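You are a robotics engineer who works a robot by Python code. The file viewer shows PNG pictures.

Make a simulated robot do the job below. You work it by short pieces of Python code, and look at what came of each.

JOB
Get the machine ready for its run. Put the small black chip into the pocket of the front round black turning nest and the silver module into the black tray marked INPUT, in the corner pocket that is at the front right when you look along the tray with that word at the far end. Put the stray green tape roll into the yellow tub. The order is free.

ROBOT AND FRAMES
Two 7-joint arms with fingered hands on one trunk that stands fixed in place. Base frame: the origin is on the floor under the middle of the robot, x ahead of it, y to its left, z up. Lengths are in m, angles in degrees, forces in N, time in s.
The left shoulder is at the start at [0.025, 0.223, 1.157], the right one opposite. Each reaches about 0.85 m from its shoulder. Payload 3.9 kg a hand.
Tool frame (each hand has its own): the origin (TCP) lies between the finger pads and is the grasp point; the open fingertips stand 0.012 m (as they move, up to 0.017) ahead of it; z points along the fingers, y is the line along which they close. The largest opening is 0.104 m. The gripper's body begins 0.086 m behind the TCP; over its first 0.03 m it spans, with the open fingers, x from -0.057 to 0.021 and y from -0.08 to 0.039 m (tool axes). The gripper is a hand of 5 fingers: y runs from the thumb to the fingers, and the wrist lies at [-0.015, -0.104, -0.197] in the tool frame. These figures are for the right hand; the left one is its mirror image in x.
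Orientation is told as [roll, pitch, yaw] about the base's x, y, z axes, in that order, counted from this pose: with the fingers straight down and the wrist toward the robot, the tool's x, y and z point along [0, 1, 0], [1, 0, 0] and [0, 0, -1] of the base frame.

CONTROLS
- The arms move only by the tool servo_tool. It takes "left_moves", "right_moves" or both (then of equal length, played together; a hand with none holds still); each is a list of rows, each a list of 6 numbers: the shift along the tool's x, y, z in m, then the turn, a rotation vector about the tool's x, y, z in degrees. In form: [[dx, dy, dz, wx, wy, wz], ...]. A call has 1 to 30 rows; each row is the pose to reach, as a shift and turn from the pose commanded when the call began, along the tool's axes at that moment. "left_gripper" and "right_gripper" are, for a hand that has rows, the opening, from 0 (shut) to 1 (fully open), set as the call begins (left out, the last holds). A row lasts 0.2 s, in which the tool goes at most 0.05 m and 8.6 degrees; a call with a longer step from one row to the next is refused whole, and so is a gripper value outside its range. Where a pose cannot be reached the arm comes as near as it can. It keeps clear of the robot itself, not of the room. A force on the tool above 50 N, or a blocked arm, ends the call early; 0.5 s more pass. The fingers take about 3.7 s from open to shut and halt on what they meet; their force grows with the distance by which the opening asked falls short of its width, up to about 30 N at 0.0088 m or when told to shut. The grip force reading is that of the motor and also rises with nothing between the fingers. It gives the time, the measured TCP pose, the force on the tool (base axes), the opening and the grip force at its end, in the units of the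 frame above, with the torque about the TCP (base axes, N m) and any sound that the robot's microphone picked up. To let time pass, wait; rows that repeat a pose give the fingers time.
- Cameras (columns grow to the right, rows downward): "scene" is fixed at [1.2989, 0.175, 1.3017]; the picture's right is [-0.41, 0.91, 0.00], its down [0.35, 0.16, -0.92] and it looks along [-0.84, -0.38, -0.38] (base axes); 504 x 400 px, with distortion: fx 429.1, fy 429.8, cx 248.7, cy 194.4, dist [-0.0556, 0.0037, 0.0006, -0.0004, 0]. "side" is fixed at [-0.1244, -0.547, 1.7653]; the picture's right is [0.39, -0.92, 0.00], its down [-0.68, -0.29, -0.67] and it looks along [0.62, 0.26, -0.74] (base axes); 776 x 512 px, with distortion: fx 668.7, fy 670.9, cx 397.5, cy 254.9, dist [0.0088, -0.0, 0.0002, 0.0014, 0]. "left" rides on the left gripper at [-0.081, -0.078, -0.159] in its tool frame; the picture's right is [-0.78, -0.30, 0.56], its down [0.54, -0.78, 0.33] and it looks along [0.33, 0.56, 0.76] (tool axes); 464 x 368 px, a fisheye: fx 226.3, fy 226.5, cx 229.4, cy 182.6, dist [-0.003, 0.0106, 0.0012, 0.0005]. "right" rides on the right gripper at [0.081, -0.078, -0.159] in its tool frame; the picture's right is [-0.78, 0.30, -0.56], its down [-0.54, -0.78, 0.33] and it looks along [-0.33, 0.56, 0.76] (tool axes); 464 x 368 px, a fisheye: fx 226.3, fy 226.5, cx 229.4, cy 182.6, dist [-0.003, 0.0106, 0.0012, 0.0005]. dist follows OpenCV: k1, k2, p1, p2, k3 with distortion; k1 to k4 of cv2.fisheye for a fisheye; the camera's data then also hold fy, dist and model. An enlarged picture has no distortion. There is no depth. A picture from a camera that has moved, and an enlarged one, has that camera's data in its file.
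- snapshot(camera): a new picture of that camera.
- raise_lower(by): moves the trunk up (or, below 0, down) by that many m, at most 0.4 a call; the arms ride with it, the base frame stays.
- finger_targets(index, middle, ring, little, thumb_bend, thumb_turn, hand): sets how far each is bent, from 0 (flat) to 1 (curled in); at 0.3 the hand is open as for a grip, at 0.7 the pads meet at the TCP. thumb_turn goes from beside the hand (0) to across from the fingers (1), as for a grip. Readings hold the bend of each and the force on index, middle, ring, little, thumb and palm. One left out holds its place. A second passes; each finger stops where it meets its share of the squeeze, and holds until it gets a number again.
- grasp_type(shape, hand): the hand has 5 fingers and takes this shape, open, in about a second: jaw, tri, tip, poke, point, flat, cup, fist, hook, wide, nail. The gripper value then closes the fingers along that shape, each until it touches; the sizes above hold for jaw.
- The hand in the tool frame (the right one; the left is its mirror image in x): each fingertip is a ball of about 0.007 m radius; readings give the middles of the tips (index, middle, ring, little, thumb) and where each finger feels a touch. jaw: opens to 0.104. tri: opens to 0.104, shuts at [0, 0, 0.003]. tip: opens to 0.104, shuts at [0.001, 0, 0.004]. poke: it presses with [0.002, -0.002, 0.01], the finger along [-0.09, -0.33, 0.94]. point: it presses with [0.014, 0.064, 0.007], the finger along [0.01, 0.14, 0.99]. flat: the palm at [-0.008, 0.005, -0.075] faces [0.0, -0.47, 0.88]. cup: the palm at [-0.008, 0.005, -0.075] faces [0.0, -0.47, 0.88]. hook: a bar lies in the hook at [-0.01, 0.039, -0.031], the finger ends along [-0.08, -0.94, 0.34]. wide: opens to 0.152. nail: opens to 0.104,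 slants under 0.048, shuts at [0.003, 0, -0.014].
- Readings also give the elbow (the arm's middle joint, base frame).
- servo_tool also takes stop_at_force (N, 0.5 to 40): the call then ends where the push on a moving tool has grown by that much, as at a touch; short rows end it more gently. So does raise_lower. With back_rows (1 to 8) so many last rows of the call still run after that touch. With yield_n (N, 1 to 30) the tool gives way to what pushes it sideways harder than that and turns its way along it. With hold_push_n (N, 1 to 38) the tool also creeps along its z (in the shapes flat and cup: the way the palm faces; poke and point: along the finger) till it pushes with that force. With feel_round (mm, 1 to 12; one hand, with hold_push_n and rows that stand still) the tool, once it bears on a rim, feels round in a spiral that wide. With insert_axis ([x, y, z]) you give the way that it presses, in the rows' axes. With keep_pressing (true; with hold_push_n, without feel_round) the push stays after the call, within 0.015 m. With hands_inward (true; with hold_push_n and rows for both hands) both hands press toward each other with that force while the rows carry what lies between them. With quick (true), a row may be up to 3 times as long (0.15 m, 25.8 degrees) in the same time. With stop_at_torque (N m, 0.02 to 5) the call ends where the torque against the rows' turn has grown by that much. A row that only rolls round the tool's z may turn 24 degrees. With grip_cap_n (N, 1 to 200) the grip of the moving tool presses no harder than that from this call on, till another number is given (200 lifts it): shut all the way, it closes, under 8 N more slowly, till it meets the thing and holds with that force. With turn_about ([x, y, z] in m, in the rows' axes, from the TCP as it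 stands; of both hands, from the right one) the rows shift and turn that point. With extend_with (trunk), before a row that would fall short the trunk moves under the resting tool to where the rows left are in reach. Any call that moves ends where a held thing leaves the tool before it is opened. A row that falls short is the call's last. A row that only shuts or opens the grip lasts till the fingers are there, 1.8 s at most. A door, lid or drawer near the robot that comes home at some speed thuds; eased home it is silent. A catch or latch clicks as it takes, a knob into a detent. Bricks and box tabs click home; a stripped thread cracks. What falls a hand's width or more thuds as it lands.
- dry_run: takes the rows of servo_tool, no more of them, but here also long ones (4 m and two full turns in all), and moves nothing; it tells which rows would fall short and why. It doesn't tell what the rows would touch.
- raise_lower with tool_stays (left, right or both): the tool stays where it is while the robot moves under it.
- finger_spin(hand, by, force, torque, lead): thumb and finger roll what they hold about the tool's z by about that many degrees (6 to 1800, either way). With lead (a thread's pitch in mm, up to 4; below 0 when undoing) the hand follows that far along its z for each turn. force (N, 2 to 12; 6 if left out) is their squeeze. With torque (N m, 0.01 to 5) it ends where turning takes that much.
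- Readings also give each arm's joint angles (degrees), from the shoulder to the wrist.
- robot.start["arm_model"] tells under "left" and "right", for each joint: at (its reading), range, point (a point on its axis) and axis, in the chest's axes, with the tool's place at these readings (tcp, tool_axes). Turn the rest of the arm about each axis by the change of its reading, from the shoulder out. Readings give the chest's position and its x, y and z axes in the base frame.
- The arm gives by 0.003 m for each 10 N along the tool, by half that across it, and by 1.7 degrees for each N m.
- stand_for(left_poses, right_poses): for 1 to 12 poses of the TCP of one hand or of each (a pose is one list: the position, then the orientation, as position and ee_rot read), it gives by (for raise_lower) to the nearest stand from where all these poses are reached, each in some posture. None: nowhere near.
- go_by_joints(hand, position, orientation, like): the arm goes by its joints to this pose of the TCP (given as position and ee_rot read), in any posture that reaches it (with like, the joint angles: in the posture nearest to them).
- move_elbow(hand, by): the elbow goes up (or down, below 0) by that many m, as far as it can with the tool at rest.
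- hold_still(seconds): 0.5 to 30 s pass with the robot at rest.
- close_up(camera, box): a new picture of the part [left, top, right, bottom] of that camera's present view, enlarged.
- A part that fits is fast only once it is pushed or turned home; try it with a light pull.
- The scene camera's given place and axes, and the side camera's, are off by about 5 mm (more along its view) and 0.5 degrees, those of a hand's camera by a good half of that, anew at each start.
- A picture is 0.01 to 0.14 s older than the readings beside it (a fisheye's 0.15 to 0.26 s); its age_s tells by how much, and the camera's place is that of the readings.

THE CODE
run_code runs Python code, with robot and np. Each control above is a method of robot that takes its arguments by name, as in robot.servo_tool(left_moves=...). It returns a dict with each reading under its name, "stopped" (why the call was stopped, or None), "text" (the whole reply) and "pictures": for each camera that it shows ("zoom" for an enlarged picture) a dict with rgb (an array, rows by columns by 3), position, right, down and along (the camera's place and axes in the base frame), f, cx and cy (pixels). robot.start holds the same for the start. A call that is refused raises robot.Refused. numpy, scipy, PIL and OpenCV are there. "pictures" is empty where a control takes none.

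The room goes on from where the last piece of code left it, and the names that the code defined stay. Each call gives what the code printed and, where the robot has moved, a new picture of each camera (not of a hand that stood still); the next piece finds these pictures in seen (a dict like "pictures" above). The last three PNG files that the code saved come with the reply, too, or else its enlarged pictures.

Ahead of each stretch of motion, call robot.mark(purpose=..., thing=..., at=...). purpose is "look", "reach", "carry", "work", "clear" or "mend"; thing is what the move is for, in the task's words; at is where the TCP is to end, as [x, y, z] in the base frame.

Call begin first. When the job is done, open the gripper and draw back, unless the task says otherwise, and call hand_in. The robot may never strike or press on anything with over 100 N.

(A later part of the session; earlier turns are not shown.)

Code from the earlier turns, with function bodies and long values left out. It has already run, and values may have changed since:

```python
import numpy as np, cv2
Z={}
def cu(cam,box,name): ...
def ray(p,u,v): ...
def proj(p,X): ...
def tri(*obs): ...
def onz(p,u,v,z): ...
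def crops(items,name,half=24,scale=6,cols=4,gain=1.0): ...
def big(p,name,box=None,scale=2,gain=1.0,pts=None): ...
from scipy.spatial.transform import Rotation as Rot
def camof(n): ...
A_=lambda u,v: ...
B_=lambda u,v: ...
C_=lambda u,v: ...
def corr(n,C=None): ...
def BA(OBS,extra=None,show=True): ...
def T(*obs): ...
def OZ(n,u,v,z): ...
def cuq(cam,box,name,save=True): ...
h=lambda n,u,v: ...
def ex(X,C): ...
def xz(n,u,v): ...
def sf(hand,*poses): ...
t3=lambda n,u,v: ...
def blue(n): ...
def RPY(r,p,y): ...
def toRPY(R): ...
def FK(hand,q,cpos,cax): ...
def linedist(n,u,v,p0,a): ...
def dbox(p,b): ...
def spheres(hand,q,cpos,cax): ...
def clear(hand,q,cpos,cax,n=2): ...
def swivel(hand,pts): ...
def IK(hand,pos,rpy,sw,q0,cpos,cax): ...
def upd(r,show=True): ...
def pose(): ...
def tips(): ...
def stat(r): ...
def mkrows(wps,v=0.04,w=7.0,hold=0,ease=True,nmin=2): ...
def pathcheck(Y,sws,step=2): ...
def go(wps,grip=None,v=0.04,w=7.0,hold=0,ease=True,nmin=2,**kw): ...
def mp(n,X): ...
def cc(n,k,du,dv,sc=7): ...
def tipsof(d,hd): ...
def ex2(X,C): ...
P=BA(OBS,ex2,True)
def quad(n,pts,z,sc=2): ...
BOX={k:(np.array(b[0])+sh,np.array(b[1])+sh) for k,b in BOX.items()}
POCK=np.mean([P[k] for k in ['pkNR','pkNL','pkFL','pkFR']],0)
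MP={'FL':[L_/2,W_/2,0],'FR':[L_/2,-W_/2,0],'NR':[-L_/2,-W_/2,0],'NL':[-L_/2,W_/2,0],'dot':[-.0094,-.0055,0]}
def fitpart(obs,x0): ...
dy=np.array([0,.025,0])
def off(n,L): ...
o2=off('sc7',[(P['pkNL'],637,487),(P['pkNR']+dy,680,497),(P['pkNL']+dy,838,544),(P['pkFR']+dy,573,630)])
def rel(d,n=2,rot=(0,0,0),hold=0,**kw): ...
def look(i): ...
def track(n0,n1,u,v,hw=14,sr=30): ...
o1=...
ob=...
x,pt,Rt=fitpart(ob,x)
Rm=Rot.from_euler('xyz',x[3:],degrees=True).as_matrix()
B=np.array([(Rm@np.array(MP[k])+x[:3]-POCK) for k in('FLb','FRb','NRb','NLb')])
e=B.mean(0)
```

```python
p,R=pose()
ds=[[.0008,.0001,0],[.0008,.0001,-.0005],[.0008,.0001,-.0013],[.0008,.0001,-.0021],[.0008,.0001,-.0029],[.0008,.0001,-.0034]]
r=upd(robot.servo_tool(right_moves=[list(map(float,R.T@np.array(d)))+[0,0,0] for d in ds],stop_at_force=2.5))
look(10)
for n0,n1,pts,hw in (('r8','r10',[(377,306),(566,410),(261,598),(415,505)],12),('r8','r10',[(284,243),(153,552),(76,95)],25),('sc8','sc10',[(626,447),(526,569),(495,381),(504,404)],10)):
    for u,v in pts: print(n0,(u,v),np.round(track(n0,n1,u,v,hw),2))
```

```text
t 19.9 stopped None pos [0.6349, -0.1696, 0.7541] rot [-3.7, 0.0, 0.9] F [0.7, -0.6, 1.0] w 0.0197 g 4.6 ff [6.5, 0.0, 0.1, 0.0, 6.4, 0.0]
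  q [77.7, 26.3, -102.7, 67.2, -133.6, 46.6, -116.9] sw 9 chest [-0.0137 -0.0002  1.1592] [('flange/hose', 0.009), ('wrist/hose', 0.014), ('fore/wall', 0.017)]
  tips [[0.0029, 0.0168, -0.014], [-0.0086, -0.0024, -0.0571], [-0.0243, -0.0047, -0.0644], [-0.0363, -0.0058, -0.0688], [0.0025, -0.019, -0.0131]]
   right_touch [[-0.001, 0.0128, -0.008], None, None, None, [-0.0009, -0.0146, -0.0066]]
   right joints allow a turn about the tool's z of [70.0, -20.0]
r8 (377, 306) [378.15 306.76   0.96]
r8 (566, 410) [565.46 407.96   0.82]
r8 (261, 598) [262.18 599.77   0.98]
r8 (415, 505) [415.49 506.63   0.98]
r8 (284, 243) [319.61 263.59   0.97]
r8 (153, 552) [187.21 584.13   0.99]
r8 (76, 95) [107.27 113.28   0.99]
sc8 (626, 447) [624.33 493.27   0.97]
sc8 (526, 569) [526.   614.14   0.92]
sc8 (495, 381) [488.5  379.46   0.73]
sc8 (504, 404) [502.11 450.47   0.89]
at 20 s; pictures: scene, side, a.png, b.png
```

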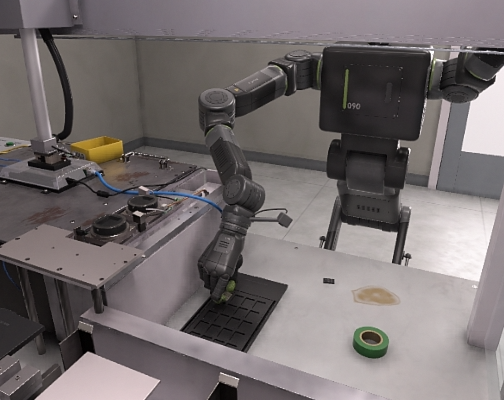

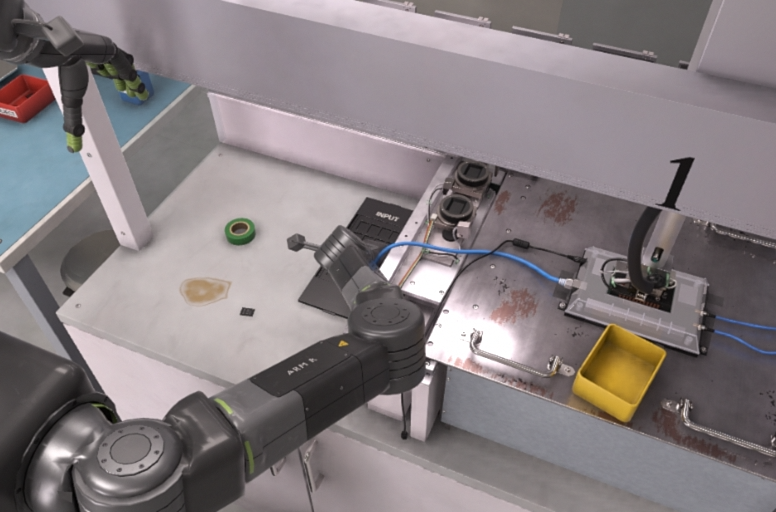

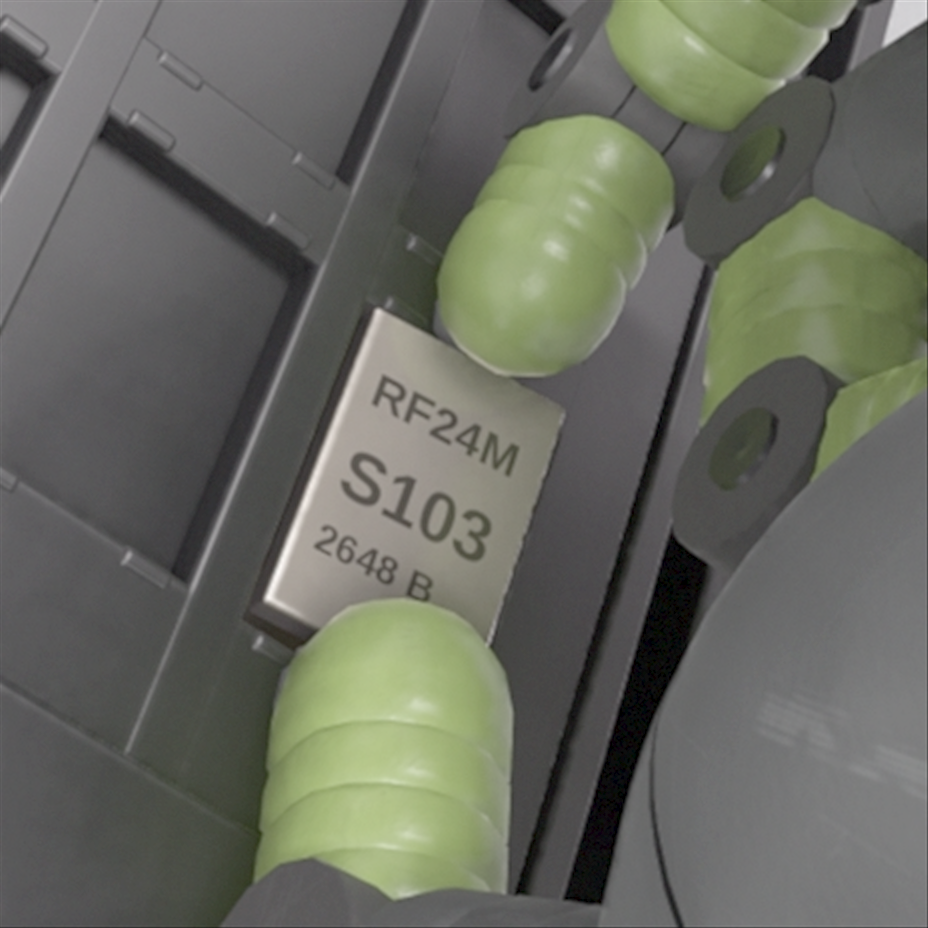

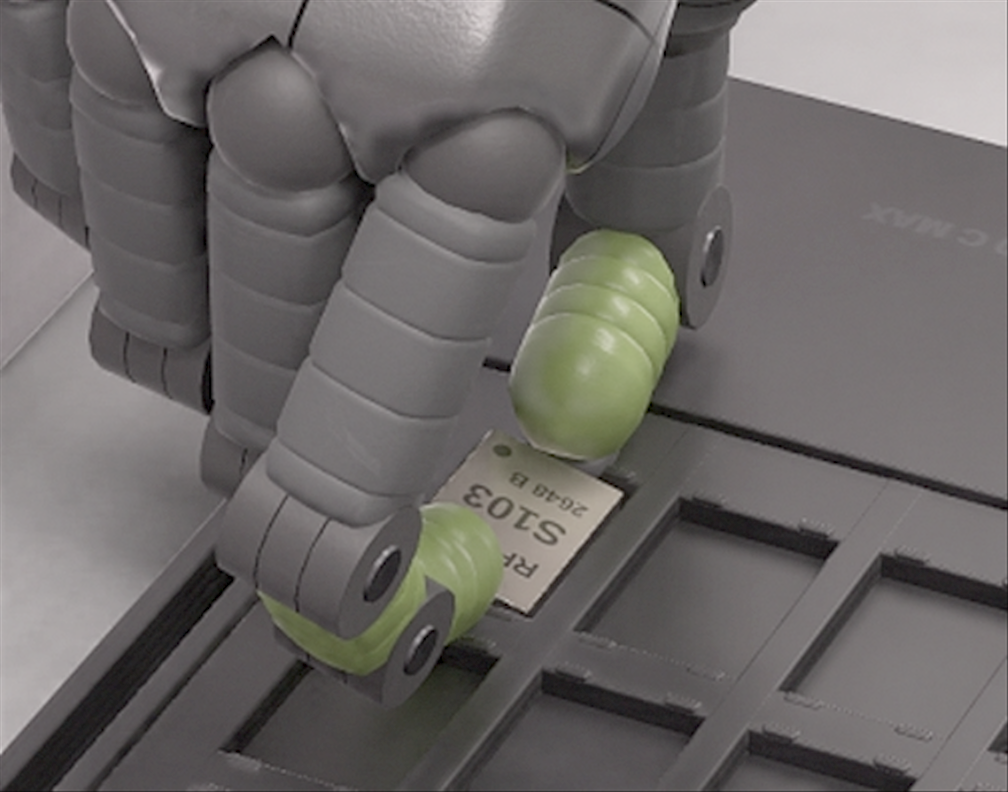

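```python
robot.mark(purpose='clear',thing='silver module',at=[.635,-.165,.785])
r=upd(robot.servo_tool(right_moves=[[0,0,0,0,0,0]],right_gripper=0.031/0.104))
look(11)
```

```text
t 21.5 stopped None pos [0.6346, -0.1695, 0.7542] rot [-3.7, 0.3, 1.5] F [0.9, 1.0, 2.3] w 0.0338 g 0.1 ff [0.0, 0.0, 0.1, 0.0, 2.8, 0.1]
  q [77.8, 26.4, -102.7, 67.3, -133.2, 46.4, -117.6] sw 9 chest [-0.0136 -0.0001  1.1592] [('flange/hose', 0.009), ('wrist/hose', 0.014), ('fore/wall', 0.017)]
  tips [[0.0026, 0.0226, -0.0141], [-0.0086, -0.0024, -0.0571], [-0.0243, -0.0047, -0.0644], [-0.0363, -0.0058, -0.0688], [0.0012, -0.0257, -0.0146]]
   left_mean force [-0.07, 0.08, 0.11]
   right_mean force [0.71, 0.25, 2.26]
   right_touch [None, None, None, None, [0.0014, -0.029, -0.0078]]
   right joints allow a turn about the tool's z of [70.0, -20.0]
at 21 s; pictures: scene, right, side, a.png, b.png
```

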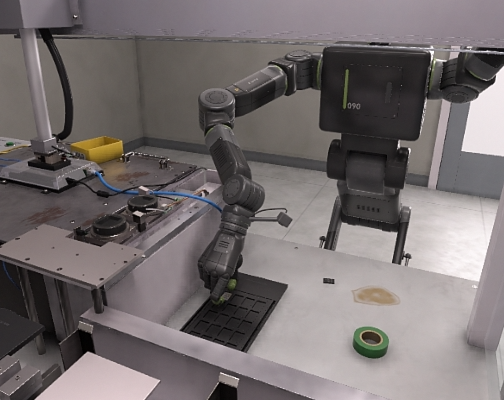

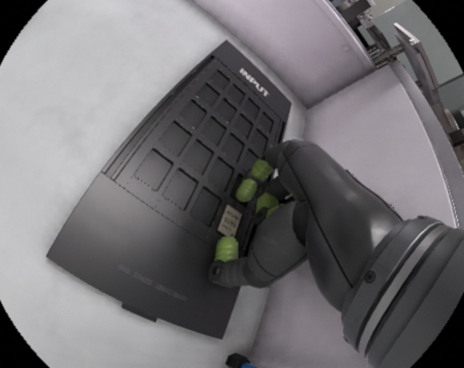

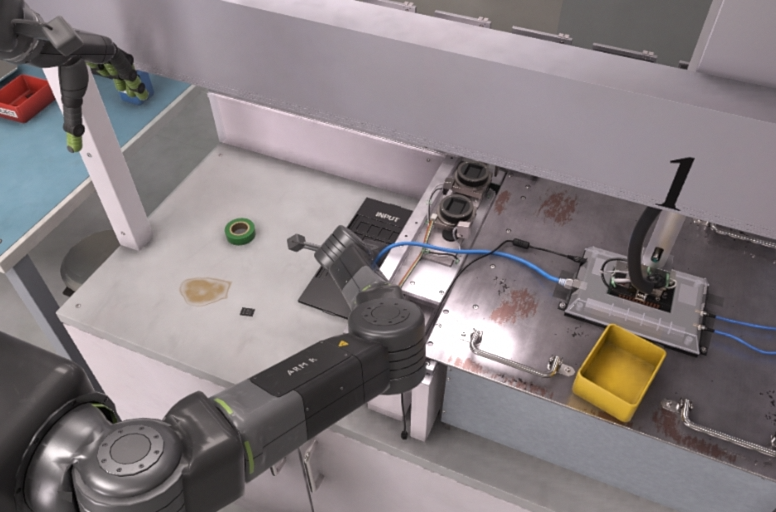

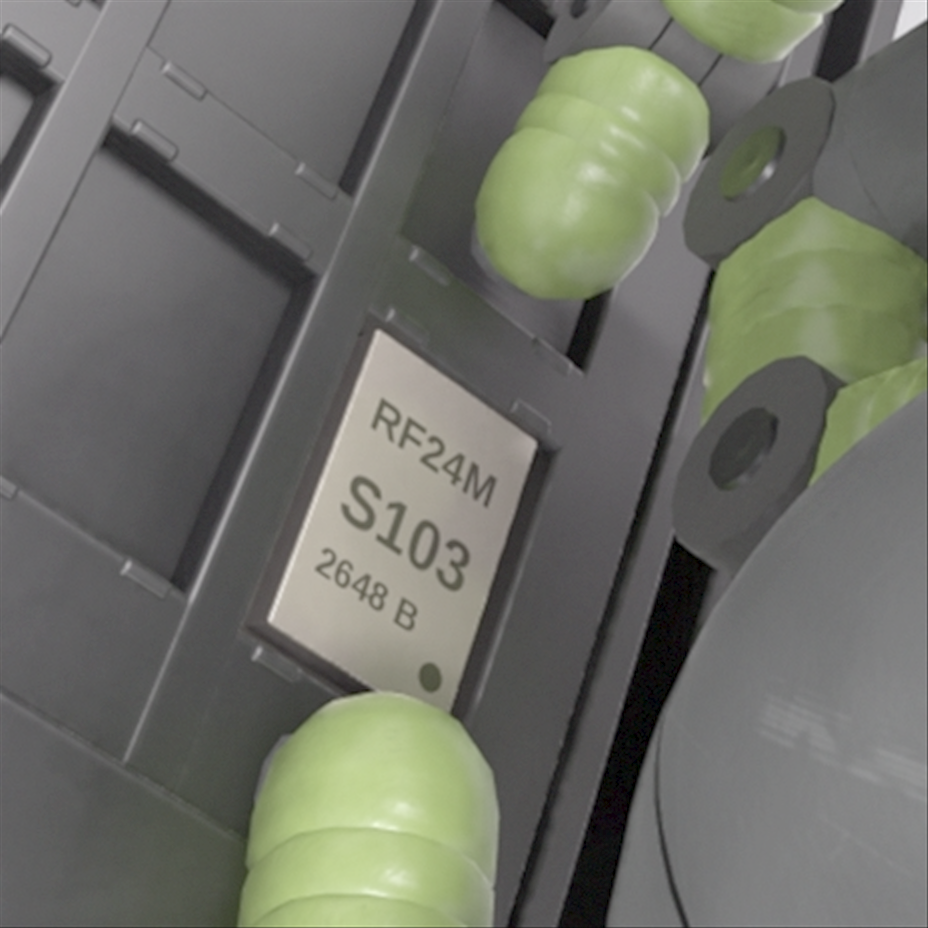

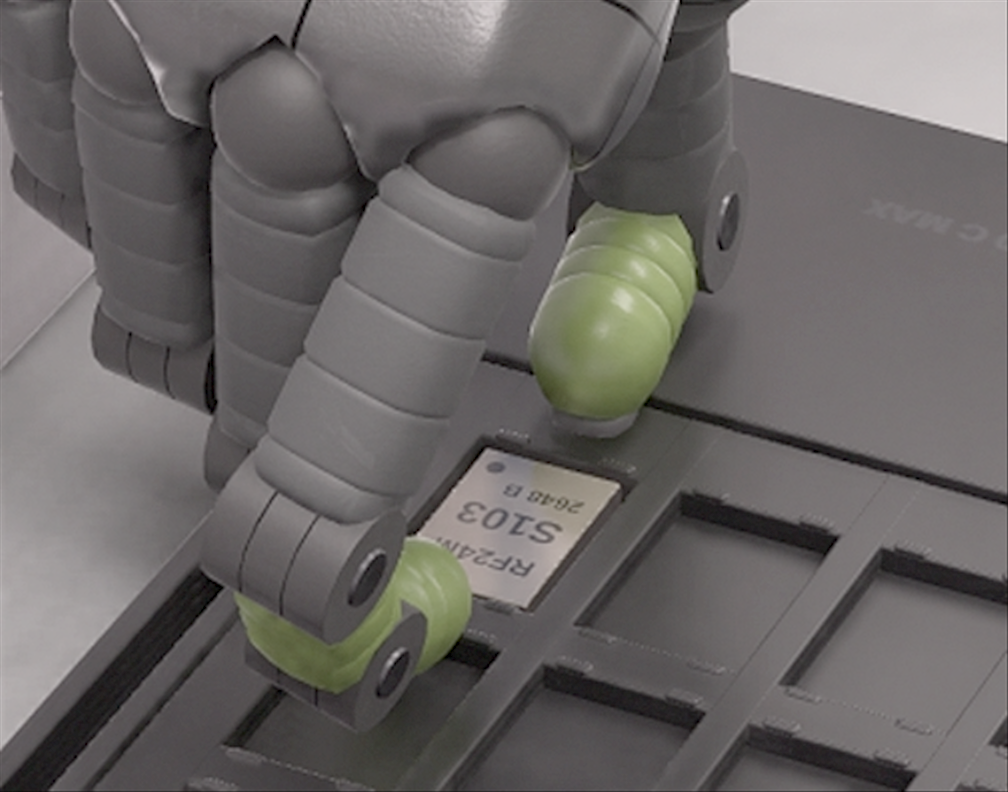

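```python
cuq('side',[225,292,270,332],'si_c',False);big('si_c','a',None,1.5,1.3)
CH=quad('si_b',[(192,147),(302,159),(280,219),(170,206)],P['chipdot'][2],1);CHC=CH.mean(0)
big('si_c','a',None,1.5,1.3,mp('si_c',np.vstack([CH,P['chipdot']])))
e=[0,0,-75];Rg=RPY(*e);tg=np.array([CHC[0],CHC[1],0])-Rg@np.array([.0022,-.001,0]);print(tg)
wps=[([.634,-.167,.772],[-3.7,0,1.2]),([.60,-.115,.797],[-2,0,-15]),([.51,-.012,.795],[0,0,-62]),([tg[0],tg[1],.765],e)]
rows,Y=mkrows(wps,v=.035);print(len(rows),robot.dry_run(right_moves=rows)['text']);pathcheck(Y,(0,10,30))
```

```text
si_b c [0.4829 0.0135 0.7577] len [25.0787 16.7681 24.939  16.5293] ang [15.2 14.4 14.6 14.9]
[0.481 0.012 0.   ]
14 every row is in reach
right fingertips at the last pose, as now bent (base frame): [[0.49, -0.01, 0.778], [0.472, 0.013, 0.821], [0.456, 0.011, 0.828], [0.444, 0.009, 0.833], [0.476, 0.038, 0.779]]
sw 0 worst ('flange/hose', 0.009, array([ 0.634, -0.168,  0.767])) ikerr 0.0 qend [  75.   -8. -103.   60. -121.  104.  -33.]
sw 10 worst ('flange/hose', 0.009, array([ 0.634, -0.168,  0.767])) ikerr 0.0 qend [  80.   -9. -111.   60. -112.  100.  -30.]
sw 30 worst ('flange/hose', 0.009, array([ 0.634, -0.168,  0.767])) ikerr 0.0 qend [  88.  -14. -126.   60.  -94.   89.  -28.]
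at 21 s; pictures: scene, side, a.png
```

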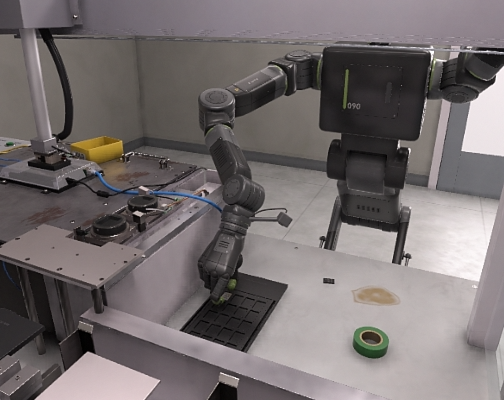

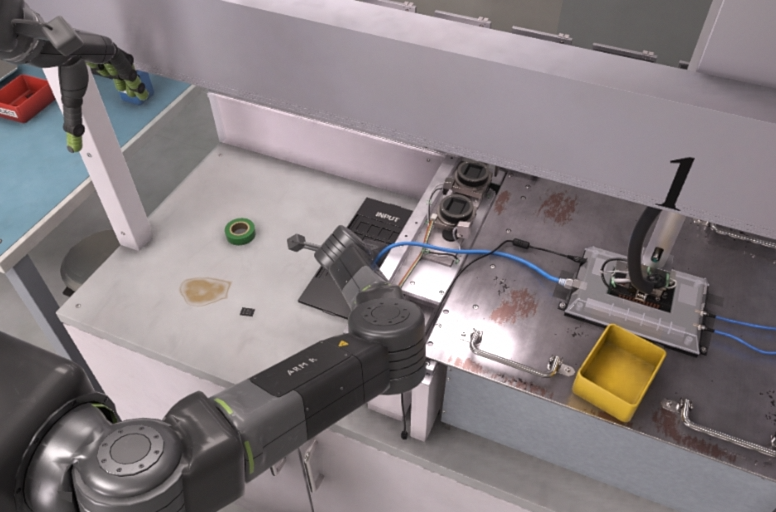

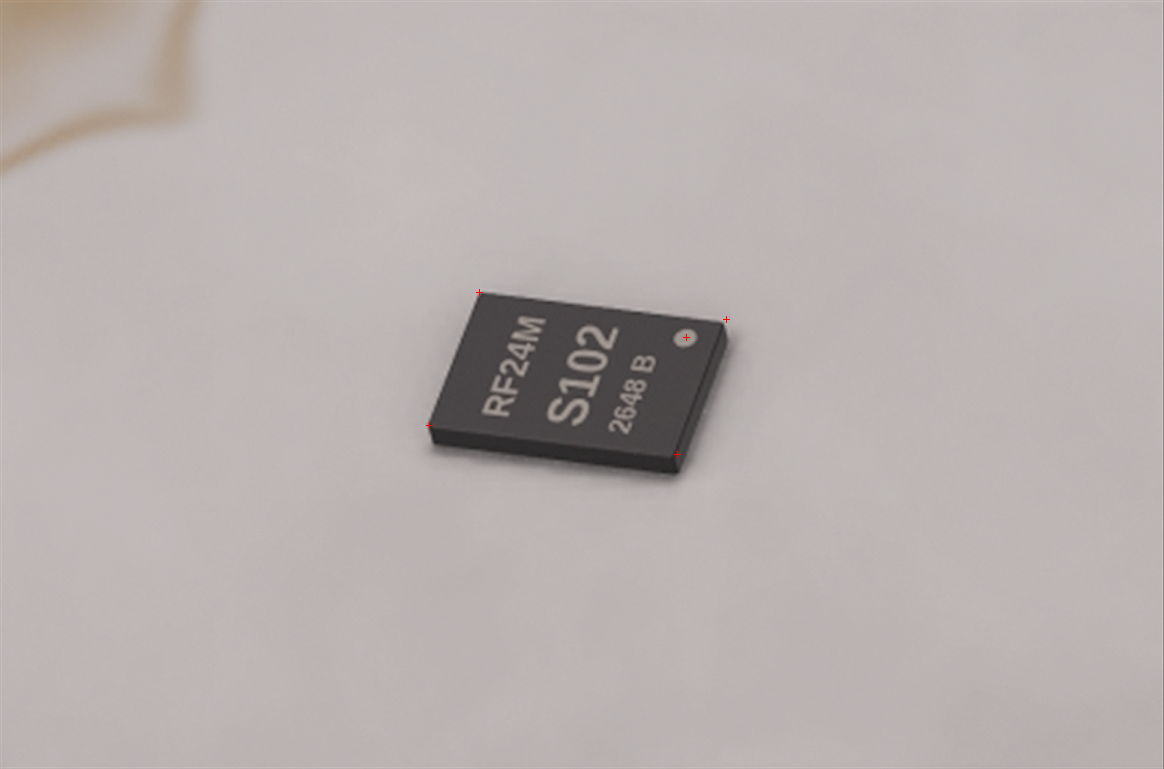

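```python
r=rel([0,.002,.018],2)
robot.mark(purpose='reach',thing='small black chip',at=[.481,.012,.748])
r=go([([.60,-.115,.795],[-2,0,-15]),([.505,-.008,.79],[0,0,-64]),([tg[0],tg[1],.759],[0,0,-75.2])],v=.035,grip=0.035/0.104)
print(tips())
cuq('right',[185,165,285,275],'r12',False)
u,v=mp('Sscene',CHC)[0];cuq('scene',[u-28,v-30,u+28,v+14],'sc12',False)
big('r12','a',None,2,1.3,mp('r12',np.vstack([CH,P['chipdot']])));big('sc12','b',None,2,1.3,mp('sc12',np.vstack([CH,P['chipdot'],tips()[[0,4]]])))
```

```text
t 22.3 stopped None pos [0.6349, -0.1678, 0.7716] rot [-3.7, 0.2, 1.5] F [0.1, 0.1, 0.1] w 0.0315 g 0.1 ff [0.1, 0.1, 0.0, 0.1, 0.1, 0.0]
  q [79.4, 27.2, -102.4, 69.6, -132.5, 48.3, -117.6] sw 9 chest [-0.0137 -0.0002  1.1591] [('flange/hose', 0.012), ('palm/wall', 0.019), ('wrist/hose', 0.026)]
  tips [[0.0026, 0.0226, -0.0141], [-0.0083, -0.0046, -0.0473], [-0.0249, -0.0079, -0.0558], [-0.0357, -0.0087, -0.062], [0.0016, -0.0228, -0.0149]]
   right joints allow a turn about the tool's z of [80.0, -30.0]
t 25.4 stopped None pos [0.4818, 0.0126, 0.7576] rot [0.1, -0.3, -75.3] F [-0.1, 0.0, -1.4] w 0.0362 g 0.0 ff [0.1, 0.0, 0.0, 0.0, 0.1, 0.0]
  q [70.3, -7.7, -95.3, 59.4, -129.8, 107.9, -35.3] sw -9 chest [-0.0138  0.0013  1.1571] [('palm/table', 0.073), ('elbow/wall', 0.079), ('elbow/endpl', 0.08)]
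  tips [[0.0014, 0.0247, -0.0142], [-0.0083, -0.0046, -0.0473], [-0.0247, -0.0062, -0.0565], [-0.0357, -0.0087, -0.062], [0.001, -0.0261, -0.0155]]
   right joints allow a turn about the tool's z of [40.0, -140.0]
[[ 0.4894 -0.0109  0.7719]
 [ 0.4725  0.0152  0.8049]
 [ 0.4562  0.0126  0.814 ]
 [ 0.4449  0.0122  0.8195]
 [ 0.4761  0.0382  0.773 ]]
at 25 s; pictures: scene, right, side, a.png, b.png
```

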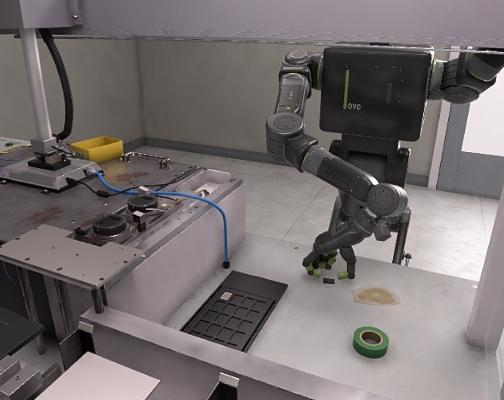

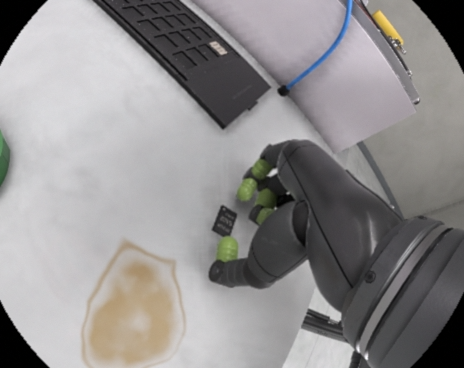

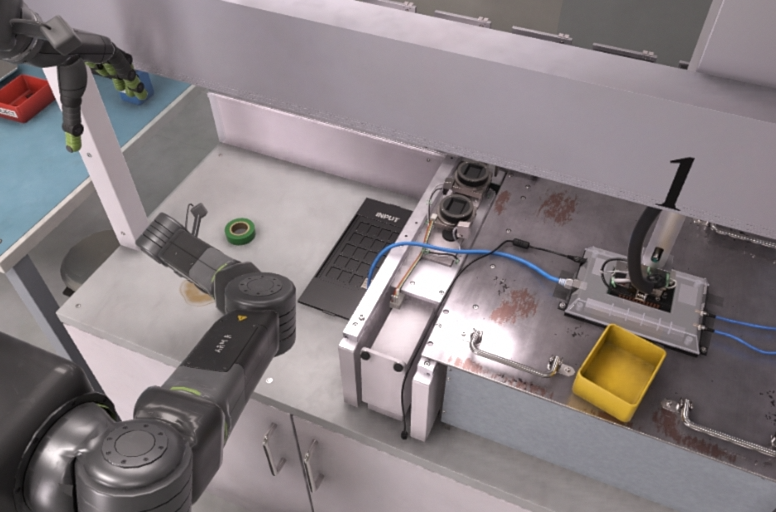

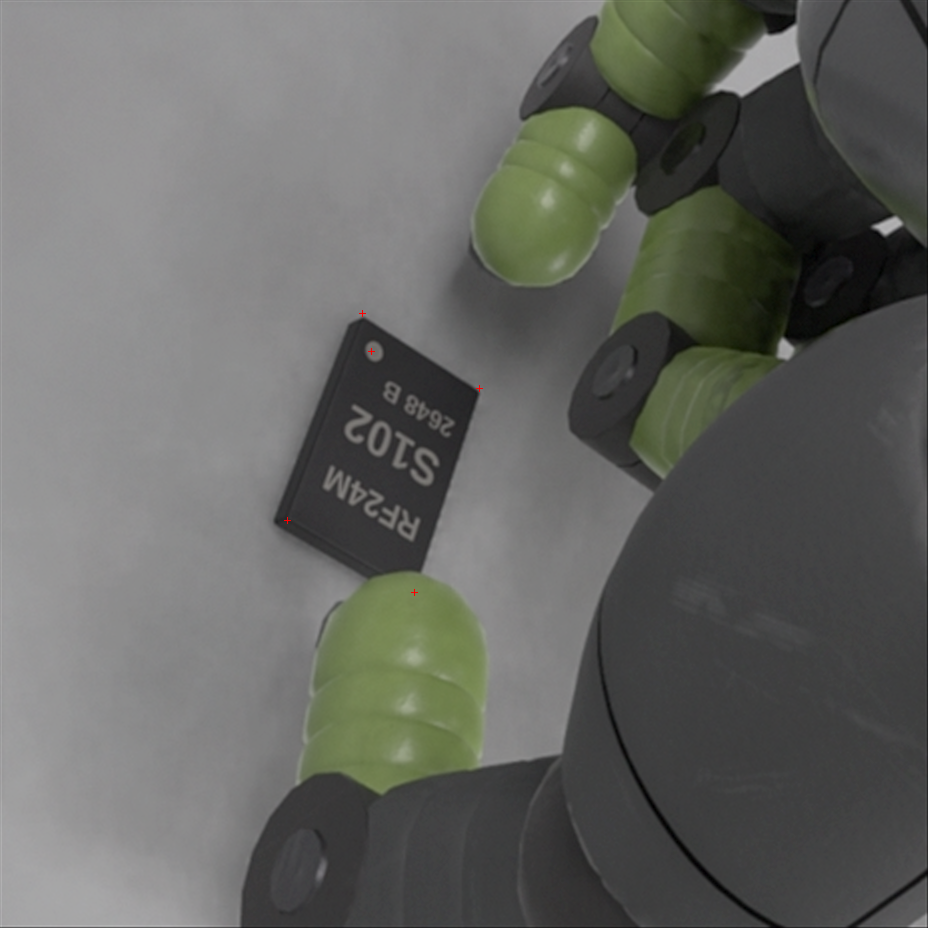

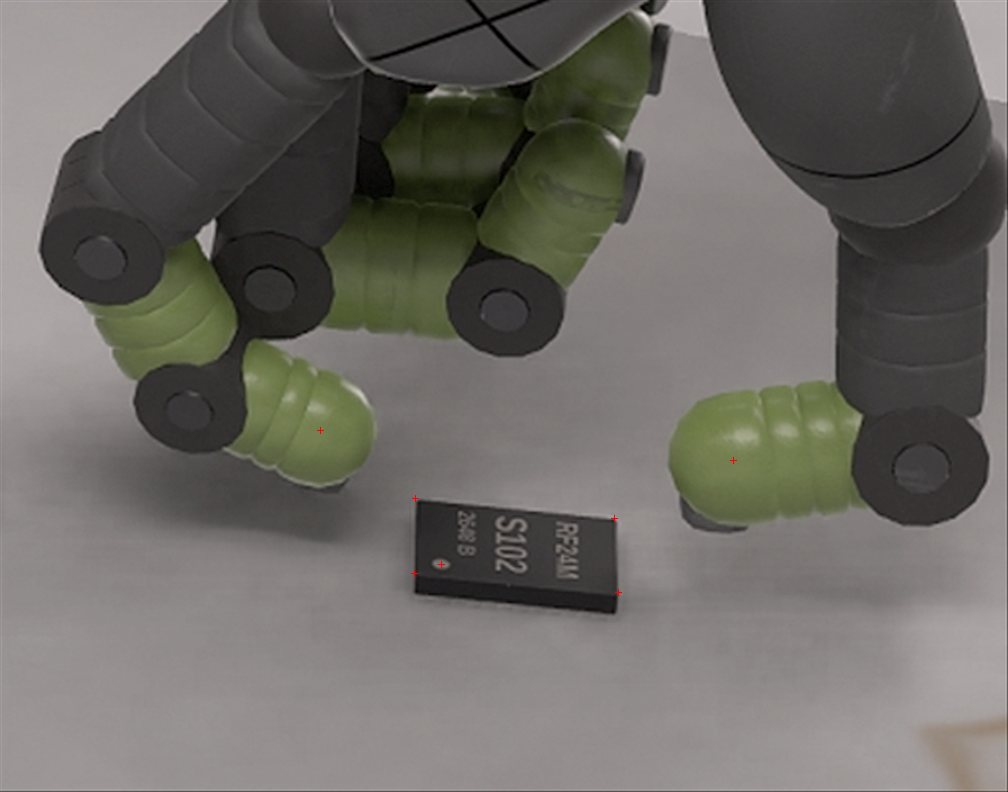

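```python
r=rel([0,0,-.0075],2)
r=upd(robot.servo_tool(right_moves=[[0,0,0.001,0,0,0]]*5,hold_push_n=3))
u,v=mp('Sscene',CHC)[0];cuq('scene',[u-28,v-30,u+28,v+14],'sc13',False)
t=track('sc12','sc13',515,550,22,20);print(t)
if t[2]>.85 and abs(t[0]-515)<10 and abs(t[1]-550)<8 and (r['right_mean force'][2]>1.0 or r['right_force'][2]>1.8):
    r=upd(robot.servo_tool(right_moves=[[0,0,0,0,0,0]]*2,hold_push_n=3,grip_cap_n=5,right_gripper=0))
print(tips())
cuq('right',[195,175,275,255],'r14',False)
cuq('scene',[u-28,v-30,u+28,v+14],'sc14',False)
big('r14','a',None,2,1.3);big('sc14','b',None,2,1.3)
```

```text
t 26.2 stopped None pos [0.4806, 0.0137, 0.7497] rot [0.1, -0.3, -75.3] F [0.9, 0.2, -0.2] w 0.0362 g 0.1 ff [0.0, 0.0, 0.0, 0.0, 0.0, 0.0]
  q [69.6, -8.2, -95.8, 57.8, -130.2, 106.8, -35.7] sw -9 chest [-0.0138  0.0013  1.1571] [('palm/table', 0.064), ('elbow/wall', 0.08), ('elbow/endpl', 0.081)]
  tips [[0.0014, 0.0247, -0.0142], [-0.0083, -0.0046, -0.0473], [-0.0247, -0.0062, -0.0565], [-0.0357, -0.0087, -0.062], [0.001, -0.0261, -0.0155]]
   right joints allow a turn about the tool's z of [40.0, -140.0]
t 27.5 stopped None pos [0.4812, 0.0125, 0.7488] rot [0.1, -0.3, -75.4] F [0.0, -0.6, 2.7] w 0.0362 g 0.0 ff [3.1, 0.0, 0.1, 0.1, 0.2, 0.1]
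  q [69.4, -8.4, -96.1, 57.3, -130.3, 106.4, -35.7] sw -9 chest [-0.0141  0.0011  1.1571] [('palm/table', 0.062), ('elbow/wall', 0.08), ('elbow/endpl', 0.081)]
  tips [[0.0014, 0.0247, -0.0142], [-0.0083, -0.0046, -0.0473], [-0.0247, -0.0062, -0.0565], [-0.0357, -0.0087, -0.062], [0.001, -0.0261, -0.0155]]
   left_mean force [0.01, 0.15, 0.26]
   right_mean force [-0.48, -0.77, 2.26]
   right_touch [[0.0046, 0.0204, -0.0067], None, None, None, None]
   right joints allow a turn about the tool's z of [30.0, -140.0]
(np.float64(514.9967506367248), np.float64(549.9137466773391), 0.9871400594711304)
t 29.3 stopped None pos [0.4806, 0.0131, 0.7478] rot [0.0, -0.2, -75.3] F [-0.7, 1.1, 3.9] w 0.0199 g 4.9 ff [6.4, 0.0, 0.0, 0.1, 6.9, 0.1]
  q [69.5, -8.3, -96.0, 57.6, -130.3, 106.4, -35.6] sw -9 chest [-0.0141  0.0014  1.1571] [('palm/table', 0.063), ('elbow/wall', 0.08), ('elbow/endpl', 0.081)]
  tips [[0.0032, 0.0168, -0.0139], [-0.0093, -0.0036, -0.054], [-0.0247, -0.0065, -0.0611], [-0.0353, -0.0082, -0.0668], [0.0021, -0.0194, -0.0152]]
   left_mean force [-0.32, 0.15, -0.23]
   right_mean force [-0.15, 0.27, 3.99]
   right_touch [[0.001, 0.0121, -0.0083], None, None, None, [-0.0003, -0.0127, -0.0078]]
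   right joints allow a turn about the tool's z of [30.0, -140.0]
[[ 0.4879 -0.0023  0.7618]
 [ 0.4706  0.0144  0.8018]
 [ 0.455   0.0133  0.8089]
 [ 0.4443  0.0123  0.8146]
 [ 0.4777  0.0324  0.7629]]
at 29 s; pictures: scene, right, side, a.png, b.png
```

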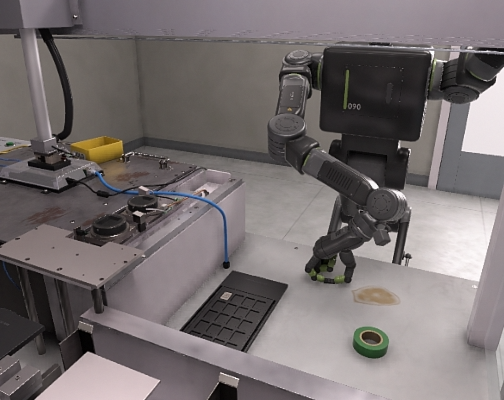

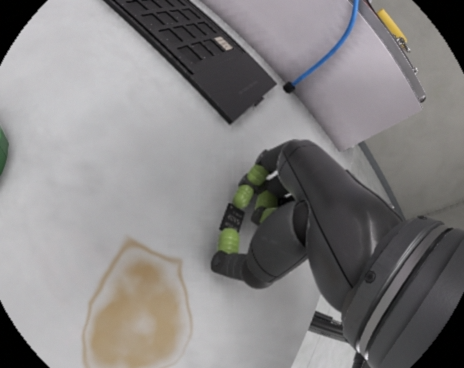

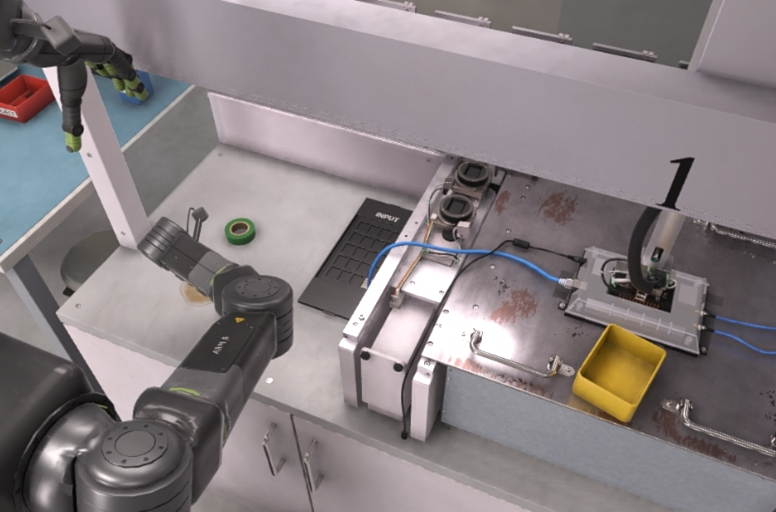

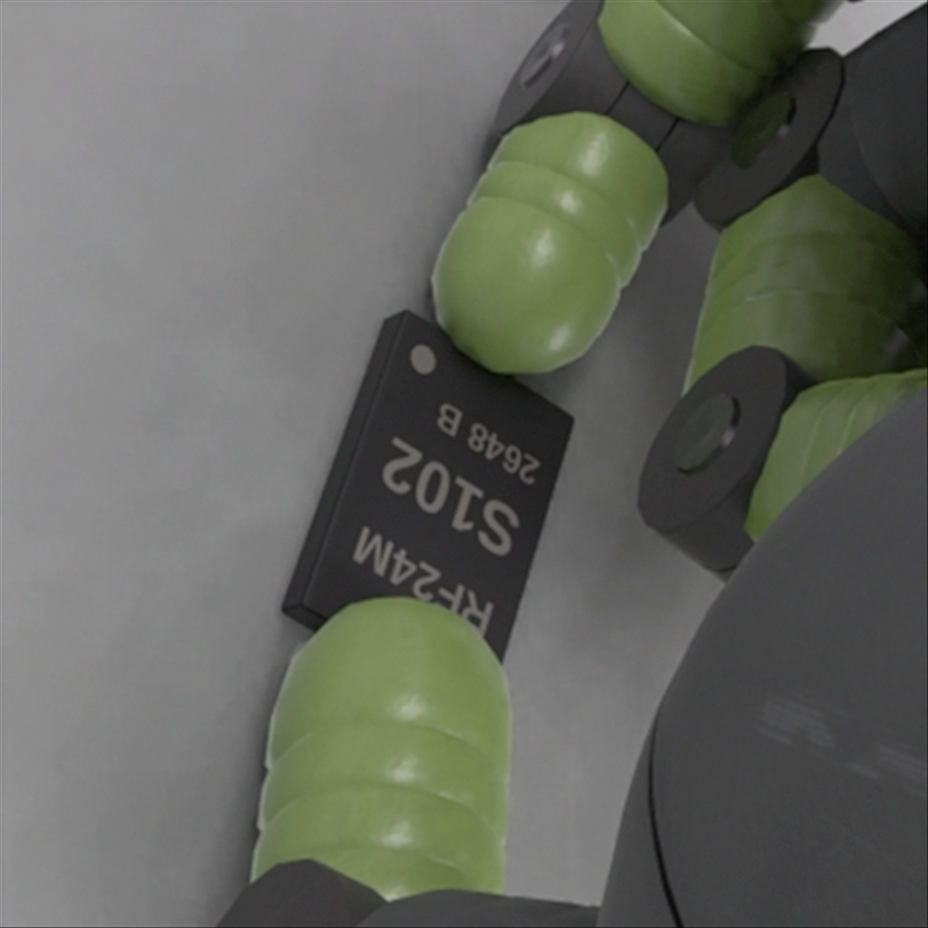

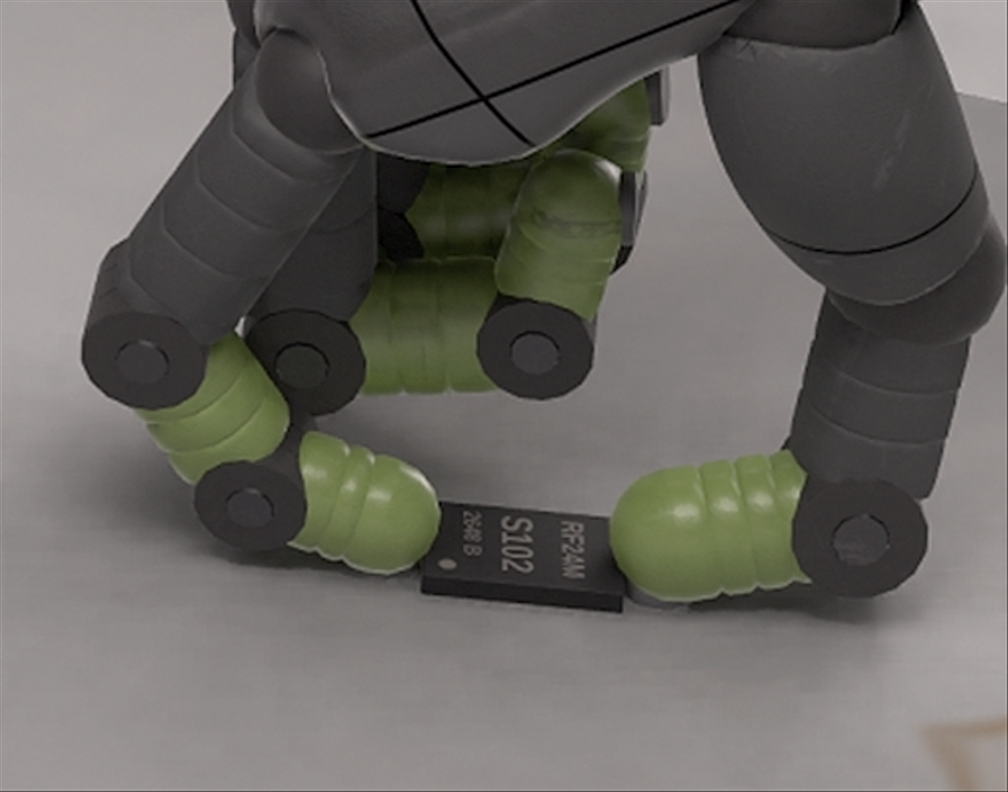

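```python
NP=np.array([P[k] for k in ['npFL','npFR','npNR','npNL']]);NEST=NP.mean(0);print(NEST)
robot.mark(purpose='carry',thing='small black chip',at=[.689,-.319,.968])
r=upd(robot.servo_tool(right_moves=[[0,0,-.008*i,0,0,0] for i in (1,2,3,4)]))
BOX['lhand']=(np.array([.28,-.07,1.255]),np.array([.445,.11,1.5]))
wps=[([.51,-.04,.885],[0,0,-52]),([.585,-.16,.975],[0,0,-22]),([.65,-.26,.984],[0,0,-6]),([.689,-.319,.980],[0,0,0])]
rows,Y=mkrows(wps,v=.033);print(len(rows),robot.dry_run(right_moves=rows)['text']);pathcheck(Y,(-25,-10,5,25))
cuq('right',[195,175,275,255],'r15',False)
cuq('scene',[u-28,v-40,u+28,v+4],'sc15',False)
big('r15','a',None,2,1.5);big('sc15','b',None,2,1.5)
cuq('side',[420,180,490,240],'si15',False);big('si15','c',None,1,1.5,mp('si15',NP))
```

```text
[ 0.6881 -0.318   0.9746]
t 30.7 stopped None pos [0.4824, 0.014, 0.7794] rot [0.0, -0.3, -75.3] F [0.2, -0.2, 0.6] w 0.0194 g 4.6 ff [4.4, 0.0, 0.0, 0.0, 4.5, 0.1]
  q [72.3, -6.9, -94.4, 62.1, -128.3, 110.2, -34.8] sw -9 chest [-0.0138  0.0012  1.1571] [('elbow/endpl', 0.082), ('elbow/wall', 0.083), ('palm/table', 0.094)]
  tips [[0.0025, 0.0172, -0.0125], [-0.009, -0.0037, -0.0572], [-0.0258, -0.0063, -0.0636], [-0.0367, -0.0061, -0.0692], [0.0021, -0.0194, -0.0152]]
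   right_touch [[-0.0012, 0.012, -0.0082], None, None, None, [-0.0013, -0.0131, -0.0076]]
   right joints allow a turn about the tool's z of [50.0, -130.0]
17 every row is in reach
right fingertips at the last pose, as now bent (base frame): [[0.703, -0.319, 0.992], [0.683, -0.331, 1.036], [0.68, -0.347, 1.043], [0.68, -0.359, 1.048], [0.667, -0.319, 0.994]]
sw -25 worst ('wrist/beam', 0.029, array([ 0.637, -0.239,  0.984])) ikerr 0.1 qend [  81.   36.  -60.   58. -122.   69. -163.]
sw -10 worst ('wrist/beam', 0.029, array([ 0.637, -0.239,  0.984])) ikerr 0.0 qend [  89.   39.  -78.   58. -110.   62. -159.]
sw 5 worst ('wrist/beam', 0.029, array([ 0.637, -0.239,  0.984])) ikerr 0.0 qend [  98.   39.  -97.   58.  -98.   55. -157.]
sw 25 worst ('fore/beam', 0.023, array([ 0.671, -0.293,  0.983])) ikerr 0.0 qend [ 109.   36. -121.   58.  -81.   45. -157.]
at 31 s; pictures: scene, right, side, a.png, b.png, c.png
```

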